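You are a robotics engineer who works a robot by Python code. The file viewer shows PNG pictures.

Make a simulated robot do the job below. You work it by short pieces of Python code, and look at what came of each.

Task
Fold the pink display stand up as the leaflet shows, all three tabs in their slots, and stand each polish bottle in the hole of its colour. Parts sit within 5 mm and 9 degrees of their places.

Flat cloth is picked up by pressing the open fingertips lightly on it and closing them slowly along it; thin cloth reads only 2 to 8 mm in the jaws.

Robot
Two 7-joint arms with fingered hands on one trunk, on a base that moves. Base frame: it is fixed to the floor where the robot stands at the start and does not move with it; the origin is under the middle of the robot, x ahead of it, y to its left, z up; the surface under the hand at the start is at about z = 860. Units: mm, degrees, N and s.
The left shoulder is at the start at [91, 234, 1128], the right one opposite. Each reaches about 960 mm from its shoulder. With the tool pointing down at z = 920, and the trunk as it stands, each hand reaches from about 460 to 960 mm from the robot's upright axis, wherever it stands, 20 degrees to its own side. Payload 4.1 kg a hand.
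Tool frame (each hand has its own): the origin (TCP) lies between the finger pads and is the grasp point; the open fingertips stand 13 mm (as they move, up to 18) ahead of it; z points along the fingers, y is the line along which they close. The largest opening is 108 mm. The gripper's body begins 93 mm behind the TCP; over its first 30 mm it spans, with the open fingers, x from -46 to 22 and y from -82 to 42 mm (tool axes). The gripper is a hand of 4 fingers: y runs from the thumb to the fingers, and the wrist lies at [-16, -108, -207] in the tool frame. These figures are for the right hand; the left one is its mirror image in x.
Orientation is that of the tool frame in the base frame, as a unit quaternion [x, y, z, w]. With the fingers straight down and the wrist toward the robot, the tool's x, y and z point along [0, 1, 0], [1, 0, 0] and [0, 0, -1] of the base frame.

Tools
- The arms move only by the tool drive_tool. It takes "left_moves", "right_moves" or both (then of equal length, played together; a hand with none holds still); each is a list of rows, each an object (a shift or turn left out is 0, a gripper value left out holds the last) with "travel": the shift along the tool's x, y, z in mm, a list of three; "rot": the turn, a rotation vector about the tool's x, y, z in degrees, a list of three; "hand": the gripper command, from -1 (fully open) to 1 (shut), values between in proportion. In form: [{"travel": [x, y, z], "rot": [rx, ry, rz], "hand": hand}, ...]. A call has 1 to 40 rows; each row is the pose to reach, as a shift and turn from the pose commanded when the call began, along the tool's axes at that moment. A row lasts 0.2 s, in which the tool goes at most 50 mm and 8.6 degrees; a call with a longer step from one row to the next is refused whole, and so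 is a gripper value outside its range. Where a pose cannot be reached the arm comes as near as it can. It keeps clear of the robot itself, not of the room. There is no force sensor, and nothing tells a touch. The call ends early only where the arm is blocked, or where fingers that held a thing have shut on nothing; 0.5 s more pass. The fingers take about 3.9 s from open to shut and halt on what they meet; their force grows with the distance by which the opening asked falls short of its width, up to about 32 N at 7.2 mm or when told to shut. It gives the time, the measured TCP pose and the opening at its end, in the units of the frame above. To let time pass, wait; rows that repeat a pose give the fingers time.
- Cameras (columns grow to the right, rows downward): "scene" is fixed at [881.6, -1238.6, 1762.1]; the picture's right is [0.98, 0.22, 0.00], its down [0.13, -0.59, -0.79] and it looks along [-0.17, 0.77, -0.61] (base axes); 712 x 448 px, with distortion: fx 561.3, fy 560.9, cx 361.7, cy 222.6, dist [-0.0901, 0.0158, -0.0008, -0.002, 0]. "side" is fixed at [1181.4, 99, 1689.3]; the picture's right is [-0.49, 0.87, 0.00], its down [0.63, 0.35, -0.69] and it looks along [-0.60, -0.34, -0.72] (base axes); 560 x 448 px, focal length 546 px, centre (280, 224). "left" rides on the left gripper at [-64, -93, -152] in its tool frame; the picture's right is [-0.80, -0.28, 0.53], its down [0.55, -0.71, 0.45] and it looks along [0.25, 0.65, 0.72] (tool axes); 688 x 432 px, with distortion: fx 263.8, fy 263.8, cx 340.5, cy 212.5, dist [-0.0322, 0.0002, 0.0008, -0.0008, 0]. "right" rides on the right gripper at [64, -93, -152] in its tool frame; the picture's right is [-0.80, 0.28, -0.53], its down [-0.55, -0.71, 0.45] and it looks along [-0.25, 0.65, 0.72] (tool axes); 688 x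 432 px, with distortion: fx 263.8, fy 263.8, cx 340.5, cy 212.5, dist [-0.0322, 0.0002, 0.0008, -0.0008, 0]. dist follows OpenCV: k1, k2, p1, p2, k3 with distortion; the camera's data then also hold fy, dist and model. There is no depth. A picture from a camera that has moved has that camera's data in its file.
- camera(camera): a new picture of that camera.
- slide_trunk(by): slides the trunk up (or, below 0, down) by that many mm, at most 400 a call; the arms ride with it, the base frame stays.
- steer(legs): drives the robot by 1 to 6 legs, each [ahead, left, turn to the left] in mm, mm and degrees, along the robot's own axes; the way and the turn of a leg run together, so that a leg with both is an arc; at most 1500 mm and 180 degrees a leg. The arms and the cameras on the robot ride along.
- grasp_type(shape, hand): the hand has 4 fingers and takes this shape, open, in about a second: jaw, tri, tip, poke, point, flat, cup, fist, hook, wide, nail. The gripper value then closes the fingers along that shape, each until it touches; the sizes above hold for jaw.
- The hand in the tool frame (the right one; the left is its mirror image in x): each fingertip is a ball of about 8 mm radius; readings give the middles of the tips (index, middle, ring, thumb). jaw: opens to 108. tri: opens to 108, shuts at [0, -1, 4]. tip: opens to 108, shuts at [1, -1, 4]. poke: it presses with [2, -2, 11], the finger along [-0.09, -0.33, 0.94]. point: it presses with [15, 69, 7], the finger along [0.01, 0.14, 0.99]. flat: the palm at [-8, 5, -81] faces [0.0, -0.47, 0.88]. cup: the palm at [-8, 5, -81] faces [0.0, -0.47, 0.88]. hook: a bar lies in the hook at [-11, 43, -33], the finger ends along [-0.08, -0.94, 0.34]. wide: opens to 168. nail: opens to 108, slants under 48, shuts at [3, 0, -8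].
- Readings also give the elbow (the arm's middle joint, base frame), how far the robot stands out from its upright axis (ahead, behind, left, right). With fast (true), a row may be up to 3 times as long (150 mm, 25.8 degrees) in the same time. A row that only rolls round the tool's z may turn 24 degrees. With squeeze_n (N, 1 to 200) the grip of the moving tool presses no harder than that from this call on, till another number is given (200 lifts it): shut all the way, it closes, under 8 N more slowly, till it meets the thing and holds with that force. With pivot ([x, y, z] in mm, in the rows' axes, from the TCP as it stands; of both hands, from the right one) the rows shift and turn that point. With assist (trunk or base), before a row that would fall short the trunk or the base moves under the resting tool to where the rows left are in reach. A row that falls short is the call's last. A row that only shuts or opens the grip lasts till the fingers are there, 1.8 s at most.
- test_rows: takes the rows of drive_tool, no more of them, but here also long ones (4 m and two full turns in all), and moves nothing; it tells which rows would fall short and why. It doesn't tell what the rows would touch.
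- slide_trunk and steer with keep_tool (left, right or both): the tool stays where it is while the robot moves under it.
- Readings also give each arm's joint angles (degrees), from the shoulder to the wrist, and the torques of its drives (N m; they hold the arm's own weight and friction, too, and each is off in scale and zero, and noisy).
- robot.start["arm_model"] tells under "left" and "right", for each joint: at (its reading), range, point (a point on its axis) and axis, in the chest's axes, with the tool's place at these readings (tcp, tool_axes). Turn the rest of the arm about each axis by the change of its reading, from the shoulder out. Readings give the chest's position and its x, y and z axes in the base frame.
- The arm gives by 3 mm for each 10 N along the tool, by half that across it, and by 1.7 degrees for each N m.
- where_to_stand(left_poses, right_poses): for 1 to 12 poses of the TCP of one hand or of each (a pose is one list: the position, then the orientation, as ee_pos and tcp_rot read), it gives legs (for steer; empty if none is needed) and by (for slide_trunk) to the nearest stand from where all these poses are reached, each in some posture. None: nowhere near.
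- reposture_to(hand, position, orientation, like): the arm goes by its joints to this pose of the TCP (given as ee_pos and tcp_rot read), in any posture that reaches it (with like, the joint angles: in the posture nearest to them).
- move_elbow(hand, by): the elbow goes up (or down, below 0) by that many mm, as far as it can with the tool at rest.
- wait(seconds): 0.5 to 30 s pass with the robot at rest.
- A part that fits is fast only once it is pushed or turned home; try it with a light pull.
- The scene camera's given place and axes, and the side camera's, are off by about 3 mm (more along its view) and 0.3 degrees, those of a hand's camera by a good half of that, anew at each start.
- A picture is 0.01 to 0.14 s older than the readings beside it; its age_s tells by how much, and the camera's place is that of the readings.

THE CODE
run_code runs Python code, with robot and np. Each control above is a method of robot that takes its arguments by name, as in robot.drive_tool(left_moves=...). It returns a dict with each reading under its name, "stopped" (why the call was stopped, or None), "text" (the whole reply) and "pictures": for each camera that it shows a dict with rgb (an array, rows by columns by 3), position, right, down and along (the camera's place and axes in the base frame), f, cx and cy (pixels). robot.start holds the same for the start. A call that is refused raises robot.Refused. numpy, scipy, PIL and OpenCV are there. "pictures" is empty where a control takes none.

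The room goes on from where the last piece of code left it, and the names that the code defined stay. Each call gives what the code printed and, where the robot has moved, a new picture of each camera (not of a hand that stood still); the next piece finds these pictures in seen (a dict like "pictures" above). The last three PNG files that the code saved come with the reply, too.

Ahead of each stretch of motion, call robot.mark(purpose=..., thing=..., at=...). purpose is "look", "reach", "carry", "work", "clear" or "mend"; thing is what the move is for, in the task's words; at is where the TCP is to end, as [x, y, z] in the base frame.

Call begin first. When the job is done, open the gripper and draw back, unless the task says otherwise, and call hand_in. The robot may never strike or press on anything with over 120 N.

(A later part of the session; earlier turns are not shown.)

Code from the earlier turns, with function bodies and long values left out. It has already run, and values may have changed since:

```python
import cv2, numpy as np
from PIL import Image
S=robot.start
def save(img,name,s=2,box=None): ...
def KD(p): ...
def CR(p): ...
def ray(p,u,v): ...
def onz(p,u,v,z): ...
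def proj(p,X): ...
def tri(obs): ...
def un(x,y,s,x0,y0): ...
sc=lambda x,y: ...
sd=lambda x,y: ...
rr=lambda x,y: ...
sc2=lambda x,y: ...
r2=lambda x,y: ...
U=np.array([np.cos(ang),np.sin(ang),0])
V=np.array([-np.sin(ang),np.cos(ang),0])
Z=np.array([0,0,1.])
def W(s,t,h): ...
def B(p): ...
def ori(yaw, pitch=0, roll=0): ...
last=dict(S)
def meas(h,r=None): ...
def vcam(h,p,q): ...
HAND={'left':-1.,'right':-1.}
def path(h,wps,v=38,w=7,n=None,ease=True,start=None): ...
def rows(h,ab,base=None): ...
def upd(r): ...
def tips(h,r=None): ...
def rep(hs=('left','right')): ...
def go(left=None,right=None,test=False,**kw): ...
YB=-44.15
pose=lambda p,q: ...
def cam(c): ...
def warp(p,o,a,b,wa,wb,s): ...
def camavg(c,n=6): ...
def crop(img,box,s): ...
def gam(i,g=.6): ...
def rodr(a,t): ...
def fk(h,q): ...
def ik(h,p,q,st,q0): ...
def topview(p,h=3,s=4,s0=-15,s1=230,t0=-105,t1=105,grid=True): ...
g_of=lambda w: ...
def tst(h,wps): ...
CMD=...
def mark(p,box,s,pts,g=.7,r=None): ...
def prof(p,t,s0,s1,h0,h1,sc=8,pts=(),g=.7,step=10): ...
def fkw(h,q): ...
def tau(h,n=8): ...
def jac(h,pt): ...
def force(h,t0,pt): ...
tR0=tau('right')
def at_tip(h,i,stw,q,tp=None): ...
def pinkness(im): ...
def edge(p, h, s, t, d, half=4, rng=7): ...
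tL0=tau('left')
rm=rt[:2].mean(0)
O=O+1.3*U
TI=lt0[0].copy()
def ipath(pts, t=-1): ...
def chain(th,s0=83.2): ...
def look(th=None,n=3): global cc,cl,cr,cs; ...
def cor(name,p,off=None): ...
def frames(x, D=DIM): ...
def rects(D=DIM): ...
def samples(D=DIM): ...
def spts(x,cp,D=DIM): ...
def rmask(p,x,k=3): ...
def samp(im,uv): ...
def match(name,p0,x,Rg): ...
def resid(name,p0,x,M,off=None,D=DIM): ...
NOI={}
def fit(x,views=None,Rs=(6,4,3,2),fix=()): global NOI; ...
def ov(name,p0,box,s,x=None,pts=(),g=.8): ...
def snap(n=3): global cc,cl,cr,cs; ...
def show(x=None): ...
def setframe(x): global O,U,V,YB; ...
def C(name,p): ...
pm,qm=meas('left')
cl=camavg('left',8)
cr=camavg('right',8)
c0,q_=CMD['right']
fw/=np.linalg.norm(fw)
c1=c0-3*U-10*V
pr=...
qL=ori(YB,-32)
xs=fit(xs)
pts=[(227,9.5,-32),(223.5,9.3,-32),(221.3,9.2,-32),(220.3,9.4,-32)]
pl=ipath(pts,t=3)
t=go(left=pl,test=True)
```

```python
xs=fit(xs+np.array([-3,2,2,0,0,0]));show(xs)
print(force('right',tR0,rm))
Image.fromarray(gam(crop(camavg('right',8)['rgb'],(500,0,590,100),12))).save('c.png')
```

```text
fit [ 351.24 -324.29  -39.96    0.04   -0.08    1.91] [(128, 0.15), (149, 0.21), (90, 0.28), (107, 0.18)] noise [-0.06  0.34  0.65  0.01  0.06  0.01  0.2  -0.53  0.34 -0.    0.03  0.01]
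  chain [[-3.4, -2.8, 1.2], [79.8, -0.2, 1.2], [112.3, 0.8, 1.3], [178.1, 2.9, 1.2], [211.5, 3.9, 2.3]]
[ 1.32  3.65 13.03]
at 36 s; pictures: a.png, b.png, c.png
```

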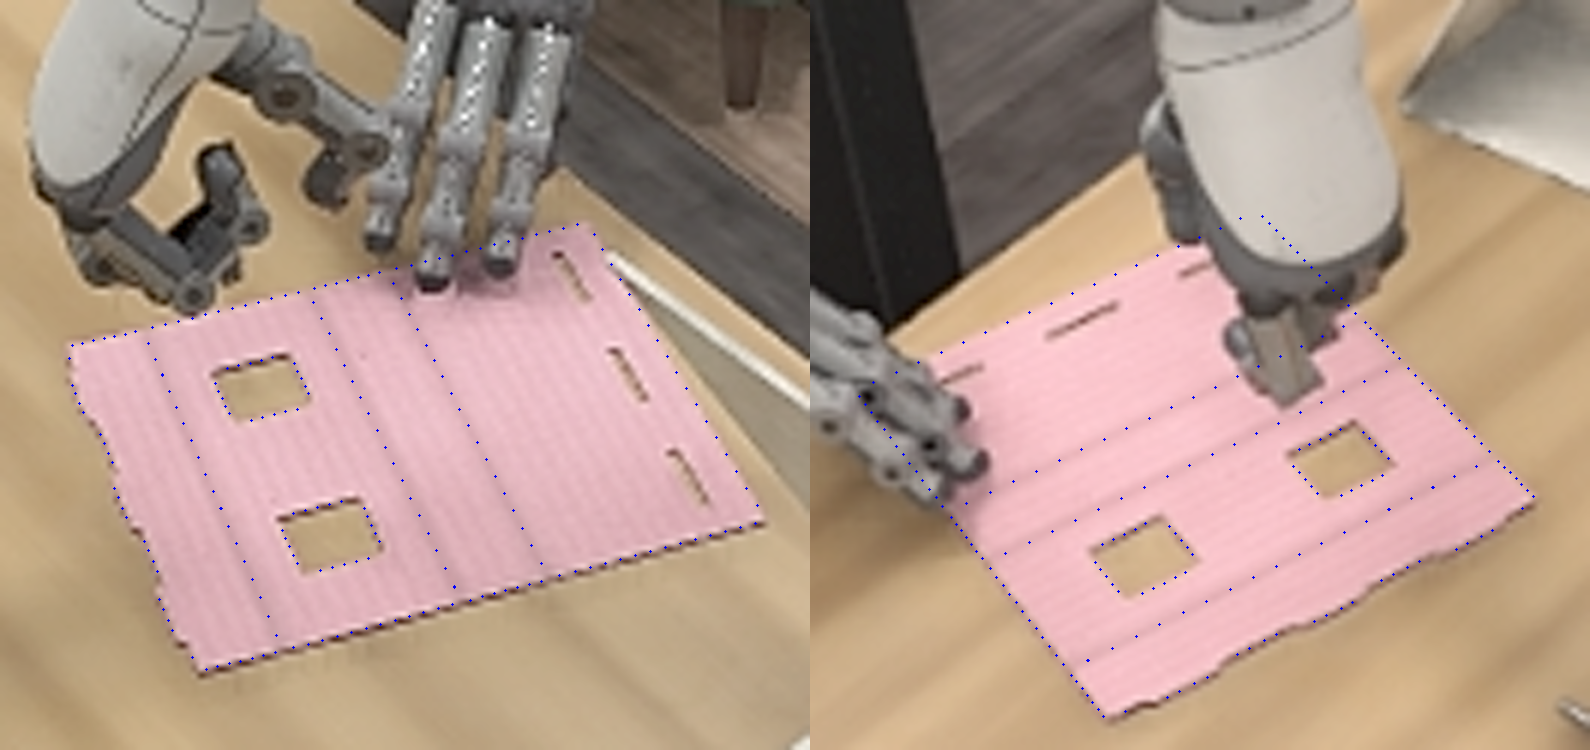

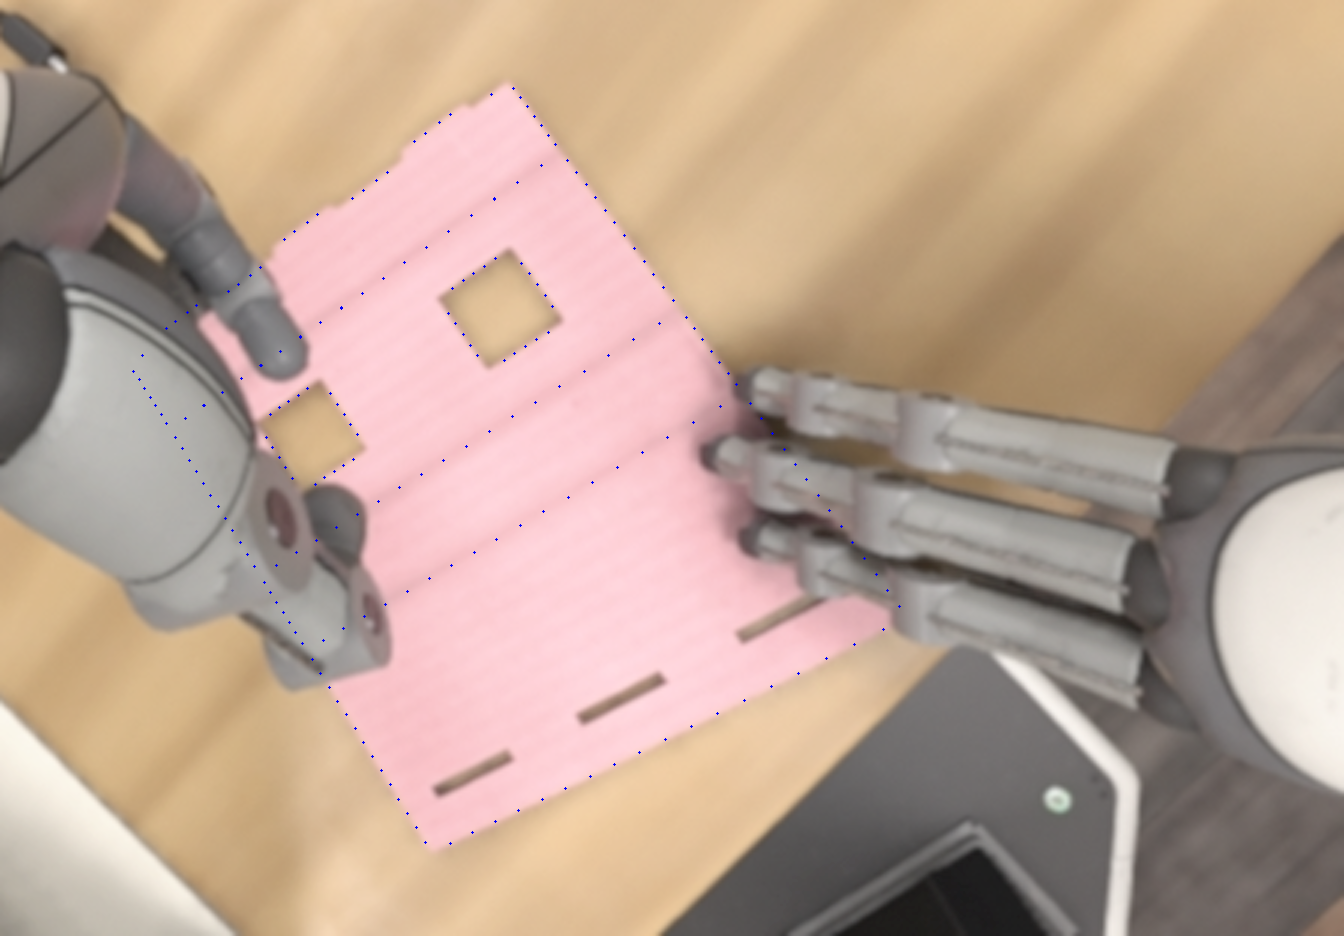

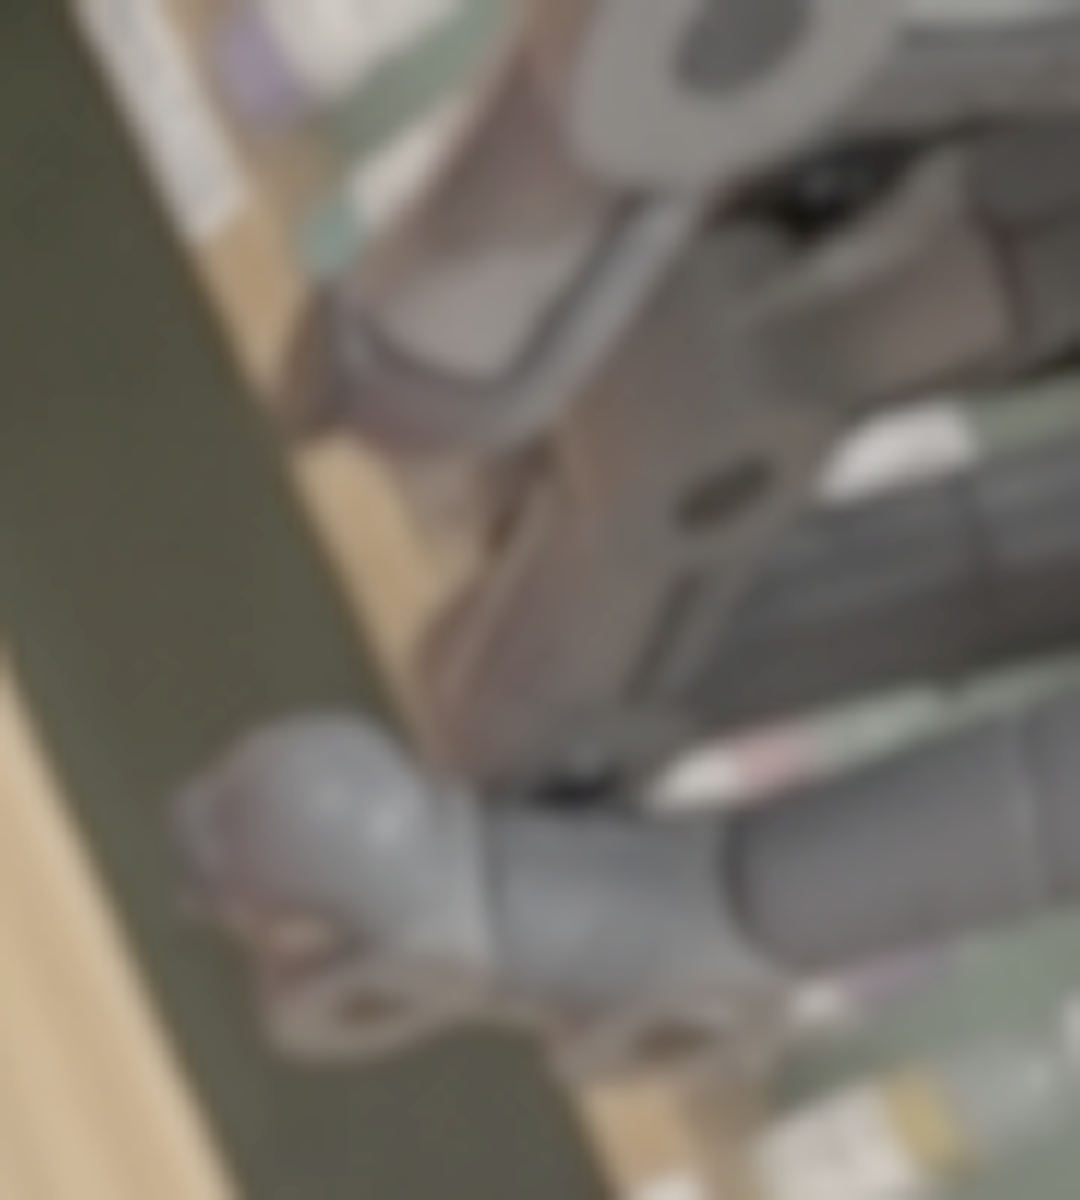

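```python
setframe(xs)
pm,qm=meas('left');print(B(tips('left')),B(C('right',cr)['position']))
def ont(p,u,v,xl):
    o,d=ray(p,u,v);o=qm.inv().apply(o-pm);d=qm.inv().apply(d);return o+d*(xl-o[0])/d[0]
for nm,uv,xl in[('nail far',(172,808),3),('nail near',(215,885),-7),('ball top',(440,810),-2),('ball ctr',(335,815),-2),('dip axis',(372,1005),-11),('pip axis',(668,1043),-11),('th nail',(295,432),-5.6),('th ip',(725,10),-10),('th ctr',(480,340),-0.6)]:
    a=ont(C('right',cr),*un(*uv,12,500,0),xl);print(nm,a,B(pm+qm.apply(a)))
cr=camavg('right',10);cs=camavg('side',6);cc=camavg('scene',6)
def toolprof(p,xl,sc=10):
    # picture on the tool's y-z plane: y to the right, z down
    im=gam(warp(p,pm+qm.apply([xl,-50,-50]),qm.apply([0,1,0]),qm.apply([0,0,1]),110,62,sc),.65).copy()
    for a in range(-50,60,10):
        for b in range(-50,11,10): cv2.circle(im,((a+50)*sc,(b+50)*sc),2 if (a,b)!=(0,0) else 5,(0,0,255),-1)
    for q in np.array(last['left_fingertips'])[[0,3]]: cv2.circle(im,(int((q[1]+50)*sc),int((q[2]+50)*sc)),8*sc,(255,0,0),1)
    return im
Image.fromarray(np.vstack([toolprof(C('right',cr),-2),toolprof(C('side',cs),-1)])).save('a.png')
```

```text
[[169.56   2.04 103.39]
 [171.7   13.81 154.22]
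 [173.11  31.59 164.68]
 [131.6    4.89 129.12]] [-106.56 -179.03  159.07]
nail far [ 3.   24.85 -1.21] [168.59   7.26  96.44]
nail near [-7.   22.56 -1.56] [166.51  -2.67  97.96]
ball top [ -2.    28.17 -20.13] [181.34   1.86 110.65]
ball ctr [ -2.    24.97 -11.9 ] [174.24   2.09 105.41]
dip axis [-11.    38.83 -15.33] [187.49  -7.35 100.89]
pip axis [-11.    56.12 -41.71] [216.19  -8.27 113.94]
th nail [ -5.6  -22.39   1.24] [127.1    0.02 119.63]
th ip [-10.   -50.4  -15.11] [112.04  -3.87 148.43]
th ctr [ -0.6  -19.75 -11.91] [136.52   4.73 129.33]
at 36 s; pictures: a.png
```

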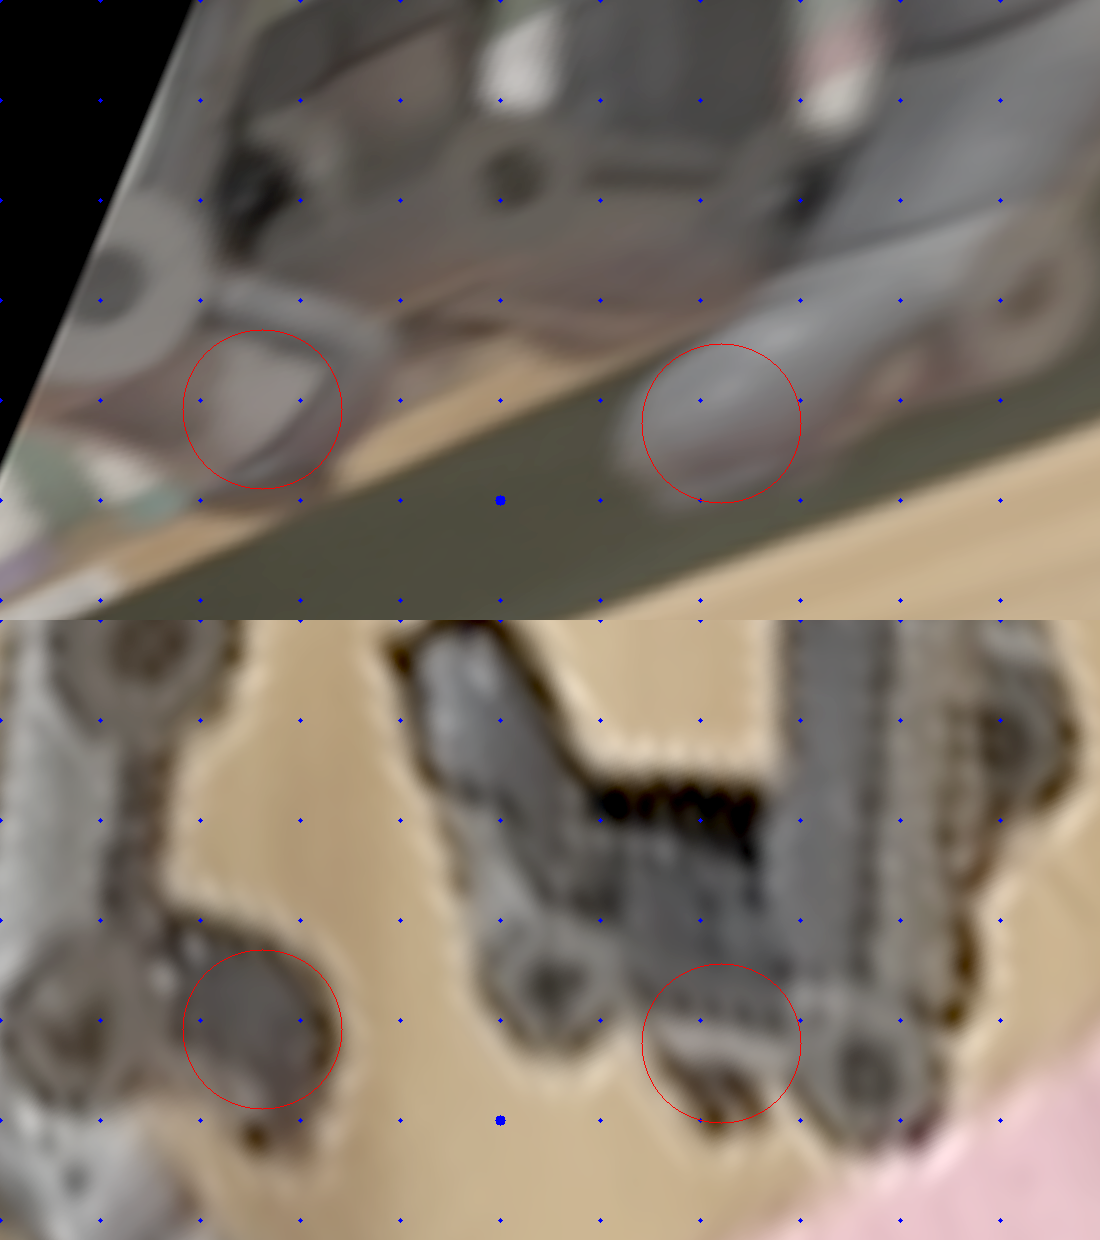

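```python
TT=-60;qL=ori(YB,-32)
pl=path('left',[(at_tip('left',0,(224,TT+8,32),qL,TI),qL),(at_tip('left',0,(229,TT,10),qL,TI),qL)],v=24)
pl+=ipath([(226,8.7,-32),(222.5,8.7,-32),(219.5,8.7,-32),(217.5,8.7,-32)],t=TT)
t=go(left=pl,test=True)
if t['text'].startswith('every'):
    robot.mark(purpose='mend',thing='tab edge of the display stand',at=[float(x) for x in pl[-1][0]])
    r=go(left=pl);print(force('left',tL0,TI));rep(['right'])
    snap();xs=fit(xs);show(xs)
```

```text
every row is in reach
left fingertips at the last pose, as now bent (base frame): [[479.0, -509.0, 869.0], [487.0, -501.0, 919.0], [500.0, -488.0, 929.0], [451.0, -483.0, 894.0]]
clock 38.0 stopped None
left pos [ 473.1 -501.2  877.9] B [207.02 -57.33  17.9 ] err [12.25  0.57  4.43] rot err [ 0.14 -0.15  0.36] open 30.8
  tipsB [[229.8, -59.6, 12.7], [231.5, -47.6, 63.5], [232.3, -29.7, 73.8], [191.7, -57.8, 38.3]]
  tipsT [[-2.2, 22.1, -7.7], [9.6, -3.6, -51.6], [27.4, -8.5, -60.9], [-0.6, -23.8, -9.1]]
  q [86.2, -10.8, -81.5, 30.1, 85.1, -74.2, 49.2] tau [27.28, 6.2, 4.83, -1.02, -1.25, 0.29, -0.04] elbow [389.4, -176.6, 1179.4]
[-1.58 -0.3   7.14]
clock 38.0 stopped None
right pos [ 242.  -448.9  864.3] B [  -3.7  -165.67    4.3 ] err [0.85 2.93 7.63] rot err [-3.01 -0.39  0.06] open 0.0
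  tipsB [[42.7, -67.5, 11.3], [69.1, -73.9, 8.5], [83.5, -92.0, 17.3], [14.7, -109.0, 23.9]]
  tipsT [[13.3, 104.9, -25.5], [-11.8, 114.7, -21.2], [-34.6, 106.4, -26.1], [12.9, 53.5, -30.1]]
  q [54.3, 82.9, -97.2, 140.3, 23.6, -42.4, 47.1] tau [6.52, 11.48, -0.75, 0.91, 1.22, -1.48, 0.05] elbow [-92.3, -619.3, 1238.4]
fit [ 351.19 -324.37  -39.94    0.1    -0.07    1.91] [(93, 0.26), (147, 0.27), (90, 0.26), (91, 0.22)] noise [-0.1   0.14  0.51 -0.06 -0.06  0.01  0.16 -0.46  0.32 -0.    0.01  0.02]
  chain [[0.0, -0.1, 1.2], [83.2, -0.1, 1.2], [115.7, -0.1, 1.3], [181.5, -0.0, 1.3], [215.0, -0.0, 2.5]]
at 38 s; pictures: scene, left, side, a.png, b.png, c.png
```

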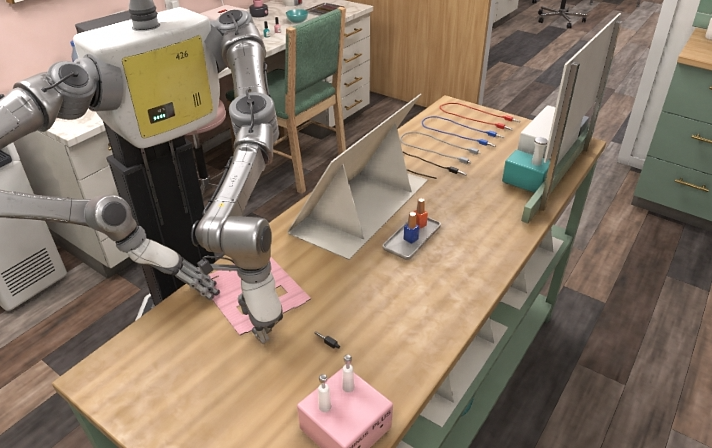

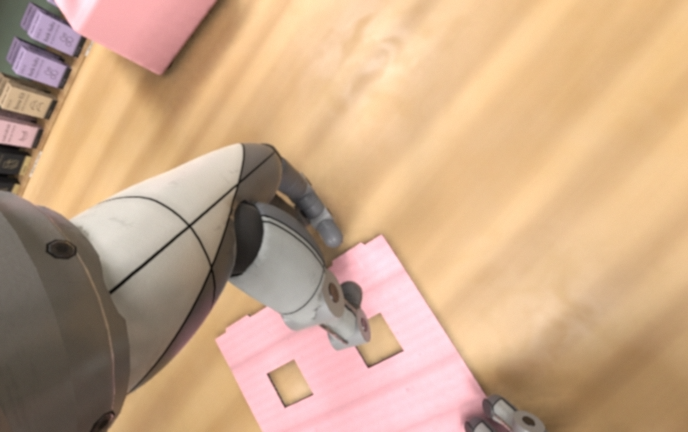

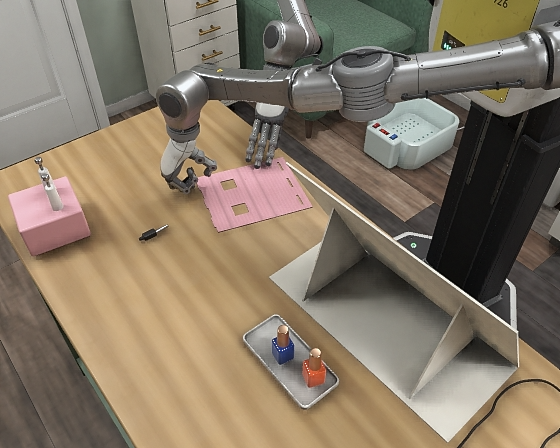

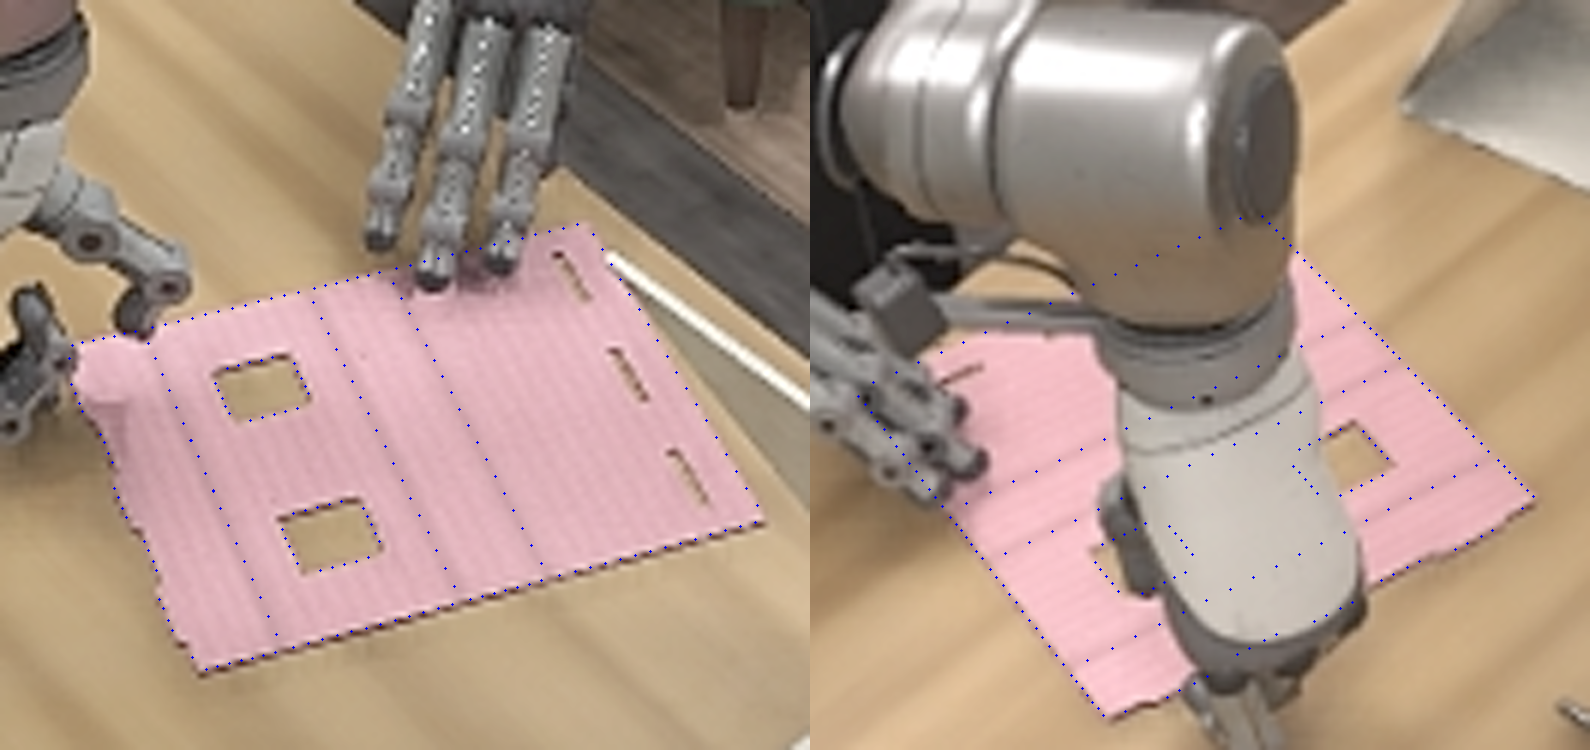

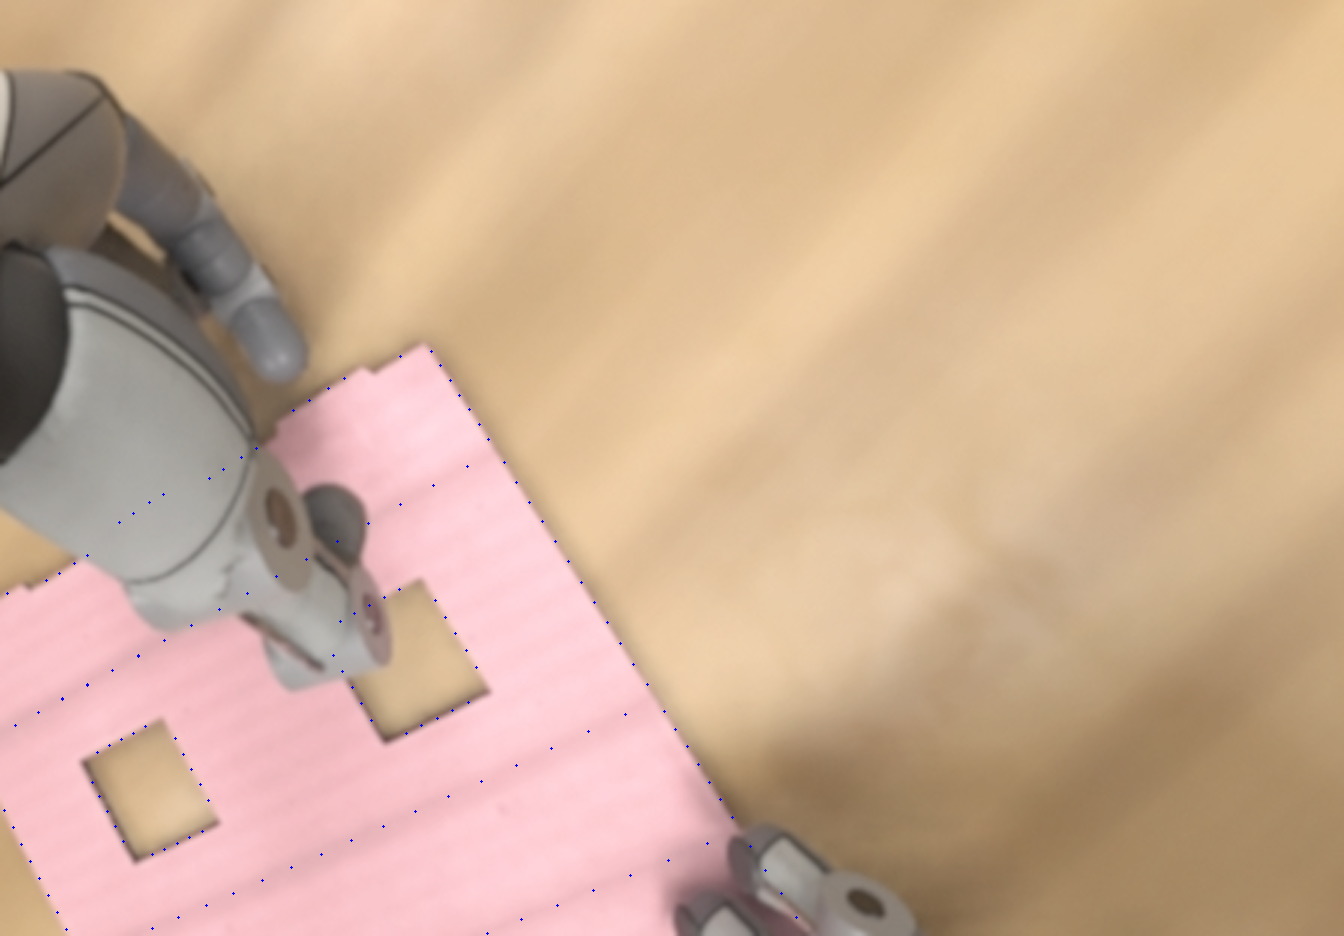

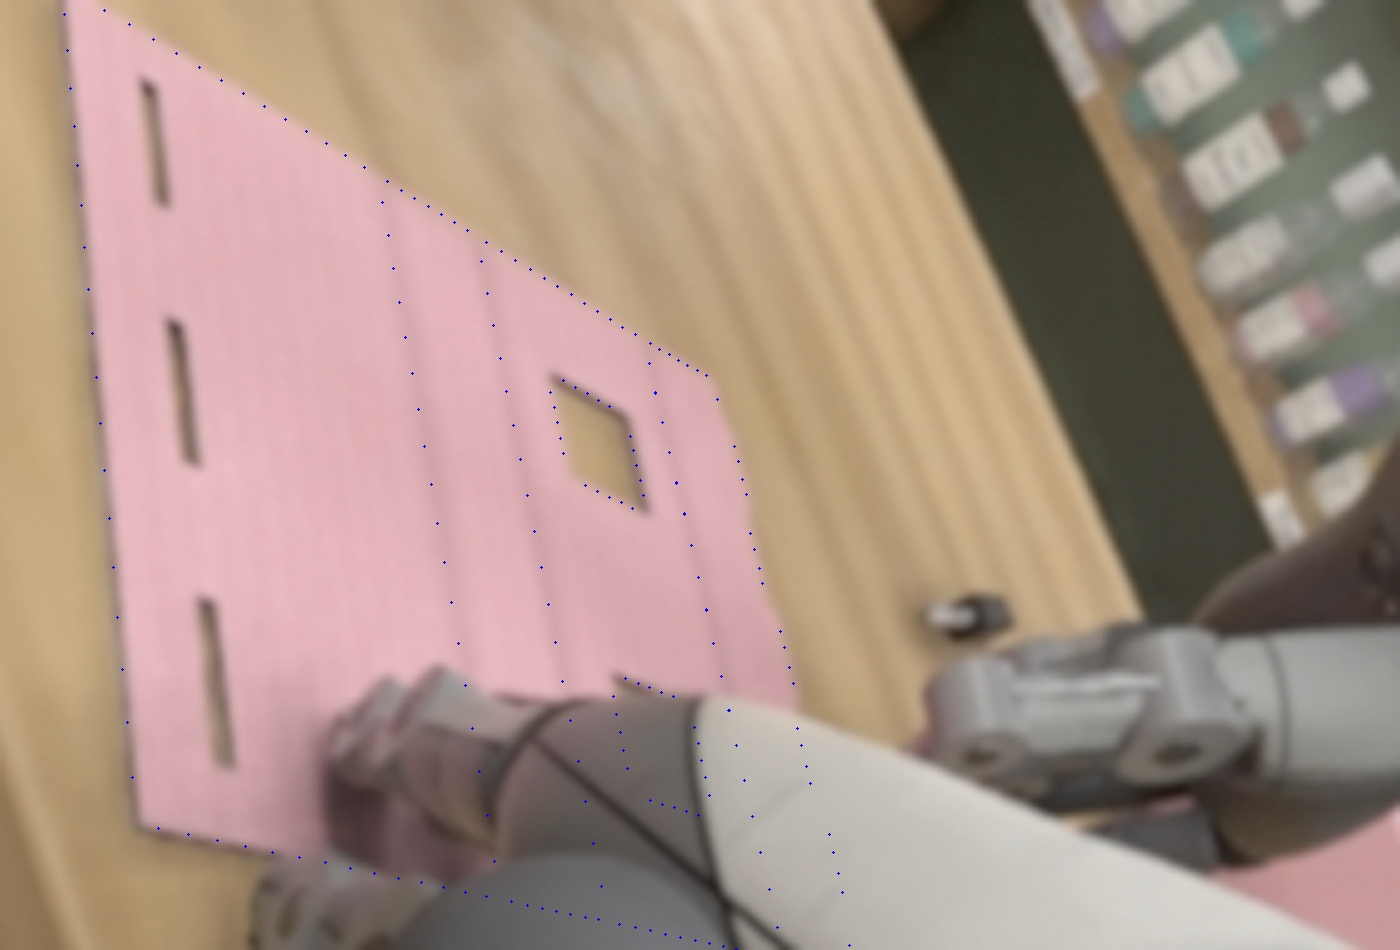

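```python
print(r['text']);print(len(pl),[B(p+q.apply(TI)).round(1).tolist() for p,q,g in pl])
```

```text
clock: 38.0
left_ee_pos: [473.1, -501.2, 877.9]
left_tcp_rot: [0.872, 0.404, -0.119, -0.25]
left_opening: 30.8
left_shape: nail
left_fingertips: [[-2.2, 22.1, -7.7], [9.6, -3.6, -51.6], [27.4, -8.5, -60.9], [-0.6, -23.8, -9.1]]
left_joint angles: [86.2, -10.8, -81.5, 30.1, 85.1, -74.2, 49.2]
left_joint torques: [27.28, 6.2, 4.83, -1.02, -1.25, 0.29, -0.04]
left_elbow: [389.4, -176.6, 1179.4]
left hand out of reach, approached as far as the arm can: row 7 (row 7: the arm would meet the robot's body; short by 4.0 mm and 0.0 degrees)
right_ee_pos: [242.0, -448.9, 864.3]
right_tcp_rot: [0.594, 0.798, -0.098, 0.0]
right_opening: 0.0
right_shape: flat
right_fingertips: [[13.3, 104.9, -25.5], [-11.8, 114.7, -21.2], [-34.6, 106.4, -26.1], [12.9, 53.5, -30.1]]
right_joint angles: [54.3, 82.9, -97.2, 140.3, 23.6, -42.4, 47.1]
right_joint torques: [6.52, 11.48, -0.75, 0.91, 1.22, -1.48, 0.05]
right_elbow: [-92.3, -619.3, 1238.4]
left joints allow a turn about the tool's z of: [30.0, 0.0]
trunk travel left (down, up): [-745.0, 195.0]
robot x, y, heading: [15.9, 4.1, -32.0]
stands out: [746.0, 289.0, 322.0, 671.0]
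chest position: [19.2, 3.3, 1236.9]
chest axes: [[0.8511, -0.5249, -0.0029], [0.5249, 0.8511, 0.002], [0.0014, -0.0033, 1.0]]
11 [[179.0, -7.0, 97.4], [192.8, -19.5, 84.6], [205.5, -31.9, 68.4], [215.9, -42.8, 50.7], [224.1, -52.1, 31.8], [227.9, -57.8, 16.8], [229.0, -60.0, 10.0], [226.0, -60.0, 8.7], [222.5, -60.0, 8.7], [219.5, -60.0, 8.7], [217.5, -60.0, 8.7]]
at 38 s; pictures: none, as the robot has not moved
```

```python
def go(left=None,right=None,test=False,**kw):
    a={}
    if left is not None:a['left_moves']=rows('left',left)
    if right is not None:a['right_moves']=rows('right',right)
    if test:
        r=robot.test_rows(**a);print(r['text'].split('\n')[0]);return r
    r=robot.drive_tool(**a,**kw);upd(r)
    extra=[l for l in r['text'].split('\n') if l.split(':')[0] not in S and 'allow a turn' not in l]
    for h,ab in(('left',left),('right',right)):
        if ab is not None:
            CMD[h]=(ab[-1][0],ab[-1][1]);HAND[h]=ab[-1][2]
    rep([h for h,ab in(('left',left),('right',right)) if ab is not None])
    r['ok']=not(r['stopped'] or any('reach' in l or 'short' in l for l in extra))
    if extra:print('!!',extra)
    if not r['ok']:
        for h,ab in(('left',left),('right',right)):
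            if ab is not None: CMD[h]=meas(h)
    return r
CMD['left']=meas('left');TT=-57
pl=ipath([(227,10.5,-30),(224.5,8.7,-29),(222,8.5,-29),(219.5,8.5,-29),(217.5,8.5,-29)],t=TT)
robot.mark(purpose='work',thing='tab edge of the display stand',at=[float(x) for x in pl[-1][0]])
r=go(left=pl);print(force('left',tL0,TI));rep(['right'])
snap();xs=fit(xs)
Image.fromarray(np.hstack([ov('left',cl,(290,200,400,300),8,xs),ov('scene',cc,(225,290,305,370),10,xs)])).save('a.png')
```

```text
clock 39.5 stopped None
left pos [ 466.2 -491.4  875.2] B [195.44 -54.25  15.2 ] err [0.89 0.65 3.13] rot err [-0.14  0.25 -0.25] open 32.2
  tipsB [[220.4, -54.8, 8.9], [217.2, -44.9, 62.2], [217.4, -27.2, 72.8], [179.0, -55.0, 34.7]]
  tipsT [[-0.6, 24.9, -6.5], [9.6, -3.6, -51.6], [27.4, -8.5, -60.9], [-0.6, -23.8, -9.1]]
  q [85.2, -1.9, -86.0, 50.8, 81.2, -71.5, 63.0] tau [24.3, 3.72, 5.86, 1.36, 0.25, -0.74, -0.27] elbow [442.6, -146.9, 1184.0]
[ 5.94 -0.79  7.99]
clock 39.5 stopped None
right pos [ 242.1 -448.9  864.2] B [  -3.62 -165.61    4.2 ] err [0.93 3.   7.53] rot err [-3.02 -0.39 -0.01] open 0.0
  tipsB [[42.7, -67.4, 11.2], [68.7, -72.9, 8.5], [83.5, -91.8, 17.2], [14.7, -108.9, 23.9]]
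  tipsT [[13.3, 104.9, -25.5], [-11.1, 115.2, -21.4], [-34.6, 106.4, -26.1], [12.9, 53.5, -30.1]]
  q [54.2, 82.9, -97.3, 140.2, 23.4, -42.3, 47.0] tau [5.95, 12.72, -0.01, 1.19, 1.02, -1.44, 0.16] elbow [-89.9, -618.7, 1242.4]
fit [ 349.59 -324.09  -39.47    0.44   -0.68    1.26] [(102, 0.15), (136, 0.19), (90, 0.29), (86, 0.2)] noise [ 0.2   0.4   0.25  0.02 -0.08  0.05  0.21 -0.52  0.31 -0.01  0.01  0.02]
  chain [[-1.4, -0.9, 1.2], [81.8, -0.2, 1.2], [114.3, 0.1, 1.5], [180.1, 0.7, 1.2], [213.6, 0.9, 1.8]]
at 39 s; pictures: scene, left, side, a.png
```

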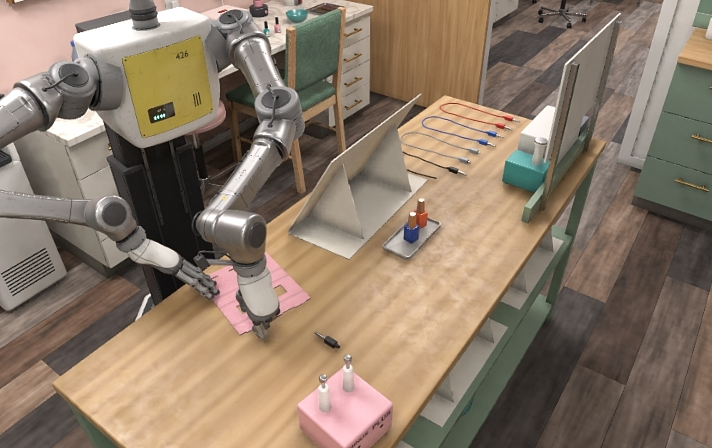

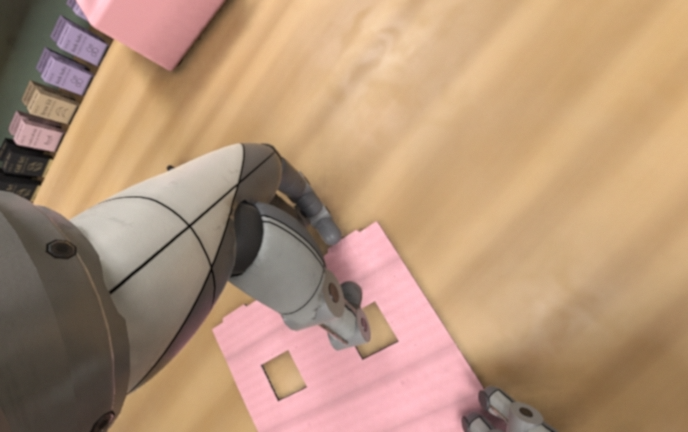

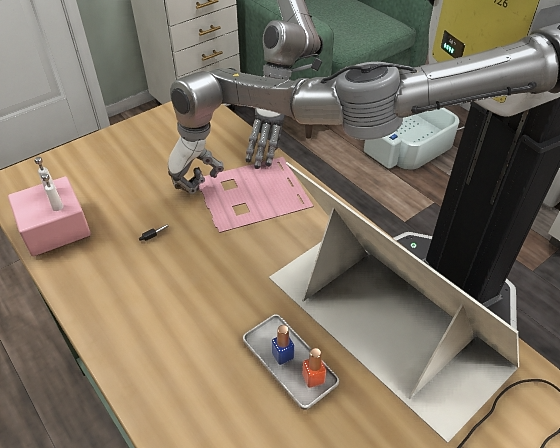

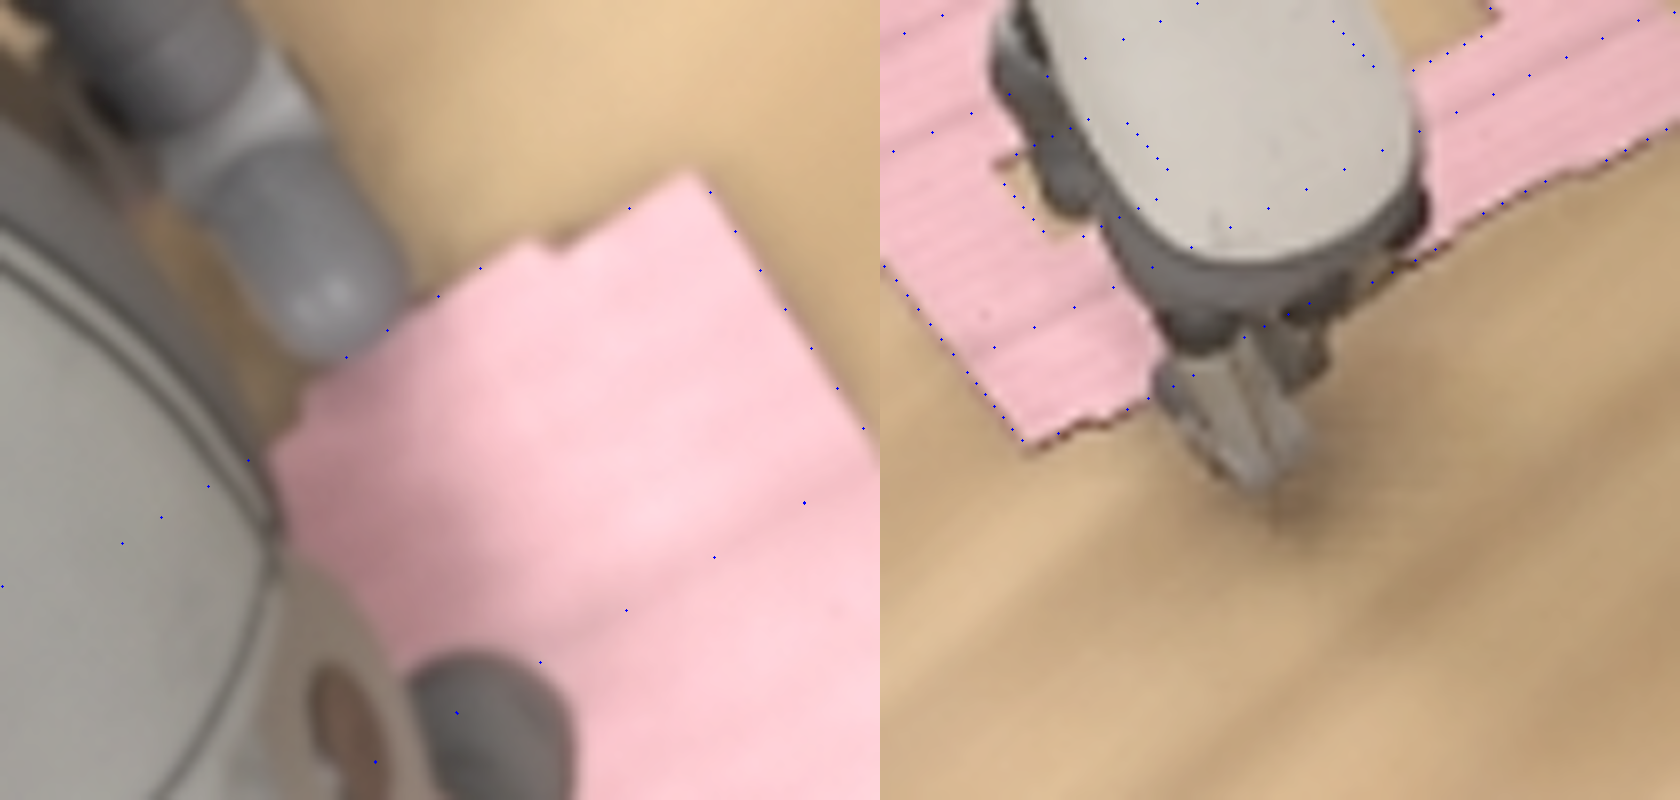

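```python
pl=ipath([(217,11,-29),(216.3,14,-29),(215.3,18,-29.5),(213.8,23,-30),(212,29,-31),(209.6,36,-32),(206.5,44,-33),(203.3,51,-33),(201.5,54,-33)],t=TT)
robot.mark(purpose='work',thing='fold the back wall of the display stand up',at=[float(x) for x in pl[-1][0]])
r=go(left=pl);print(force('left',tL0,TI))
snap();show()
```

```text
clock 41.8 stopped None
left pos [ 457.5 -481.1  923. ] B [182.16 -51.94  63.  ] err [3.3  2.96 3.84] rot err [-0.9  -0.05 -0.57] open 29.6
  tipsB [[205.1, -52.2, 58.2], [206.4, -42.3, 108.7], [207.1, -24.6, 119.2], [166.8, -52.8, 83.4]]
  tipsT [[-0.5, 22.0, -8.1], [9.6, -3.6, -51.6], [27.4, -8.5, -60.9], [-0.6, -23.8, -9.1]]
  q [88.1, 1.4, -82.1, 56.3, 84.5, -77.5, 64.5] tau [23.99, -0.76, 7.17, 2.48, 1.97, -1.01, -0.4] elbow [458.1, -137.9, 1210.4]
[13.55  1.15  6.59]
at 42 s; pictures: scene, left, side, a.png, b.png, c.png
```

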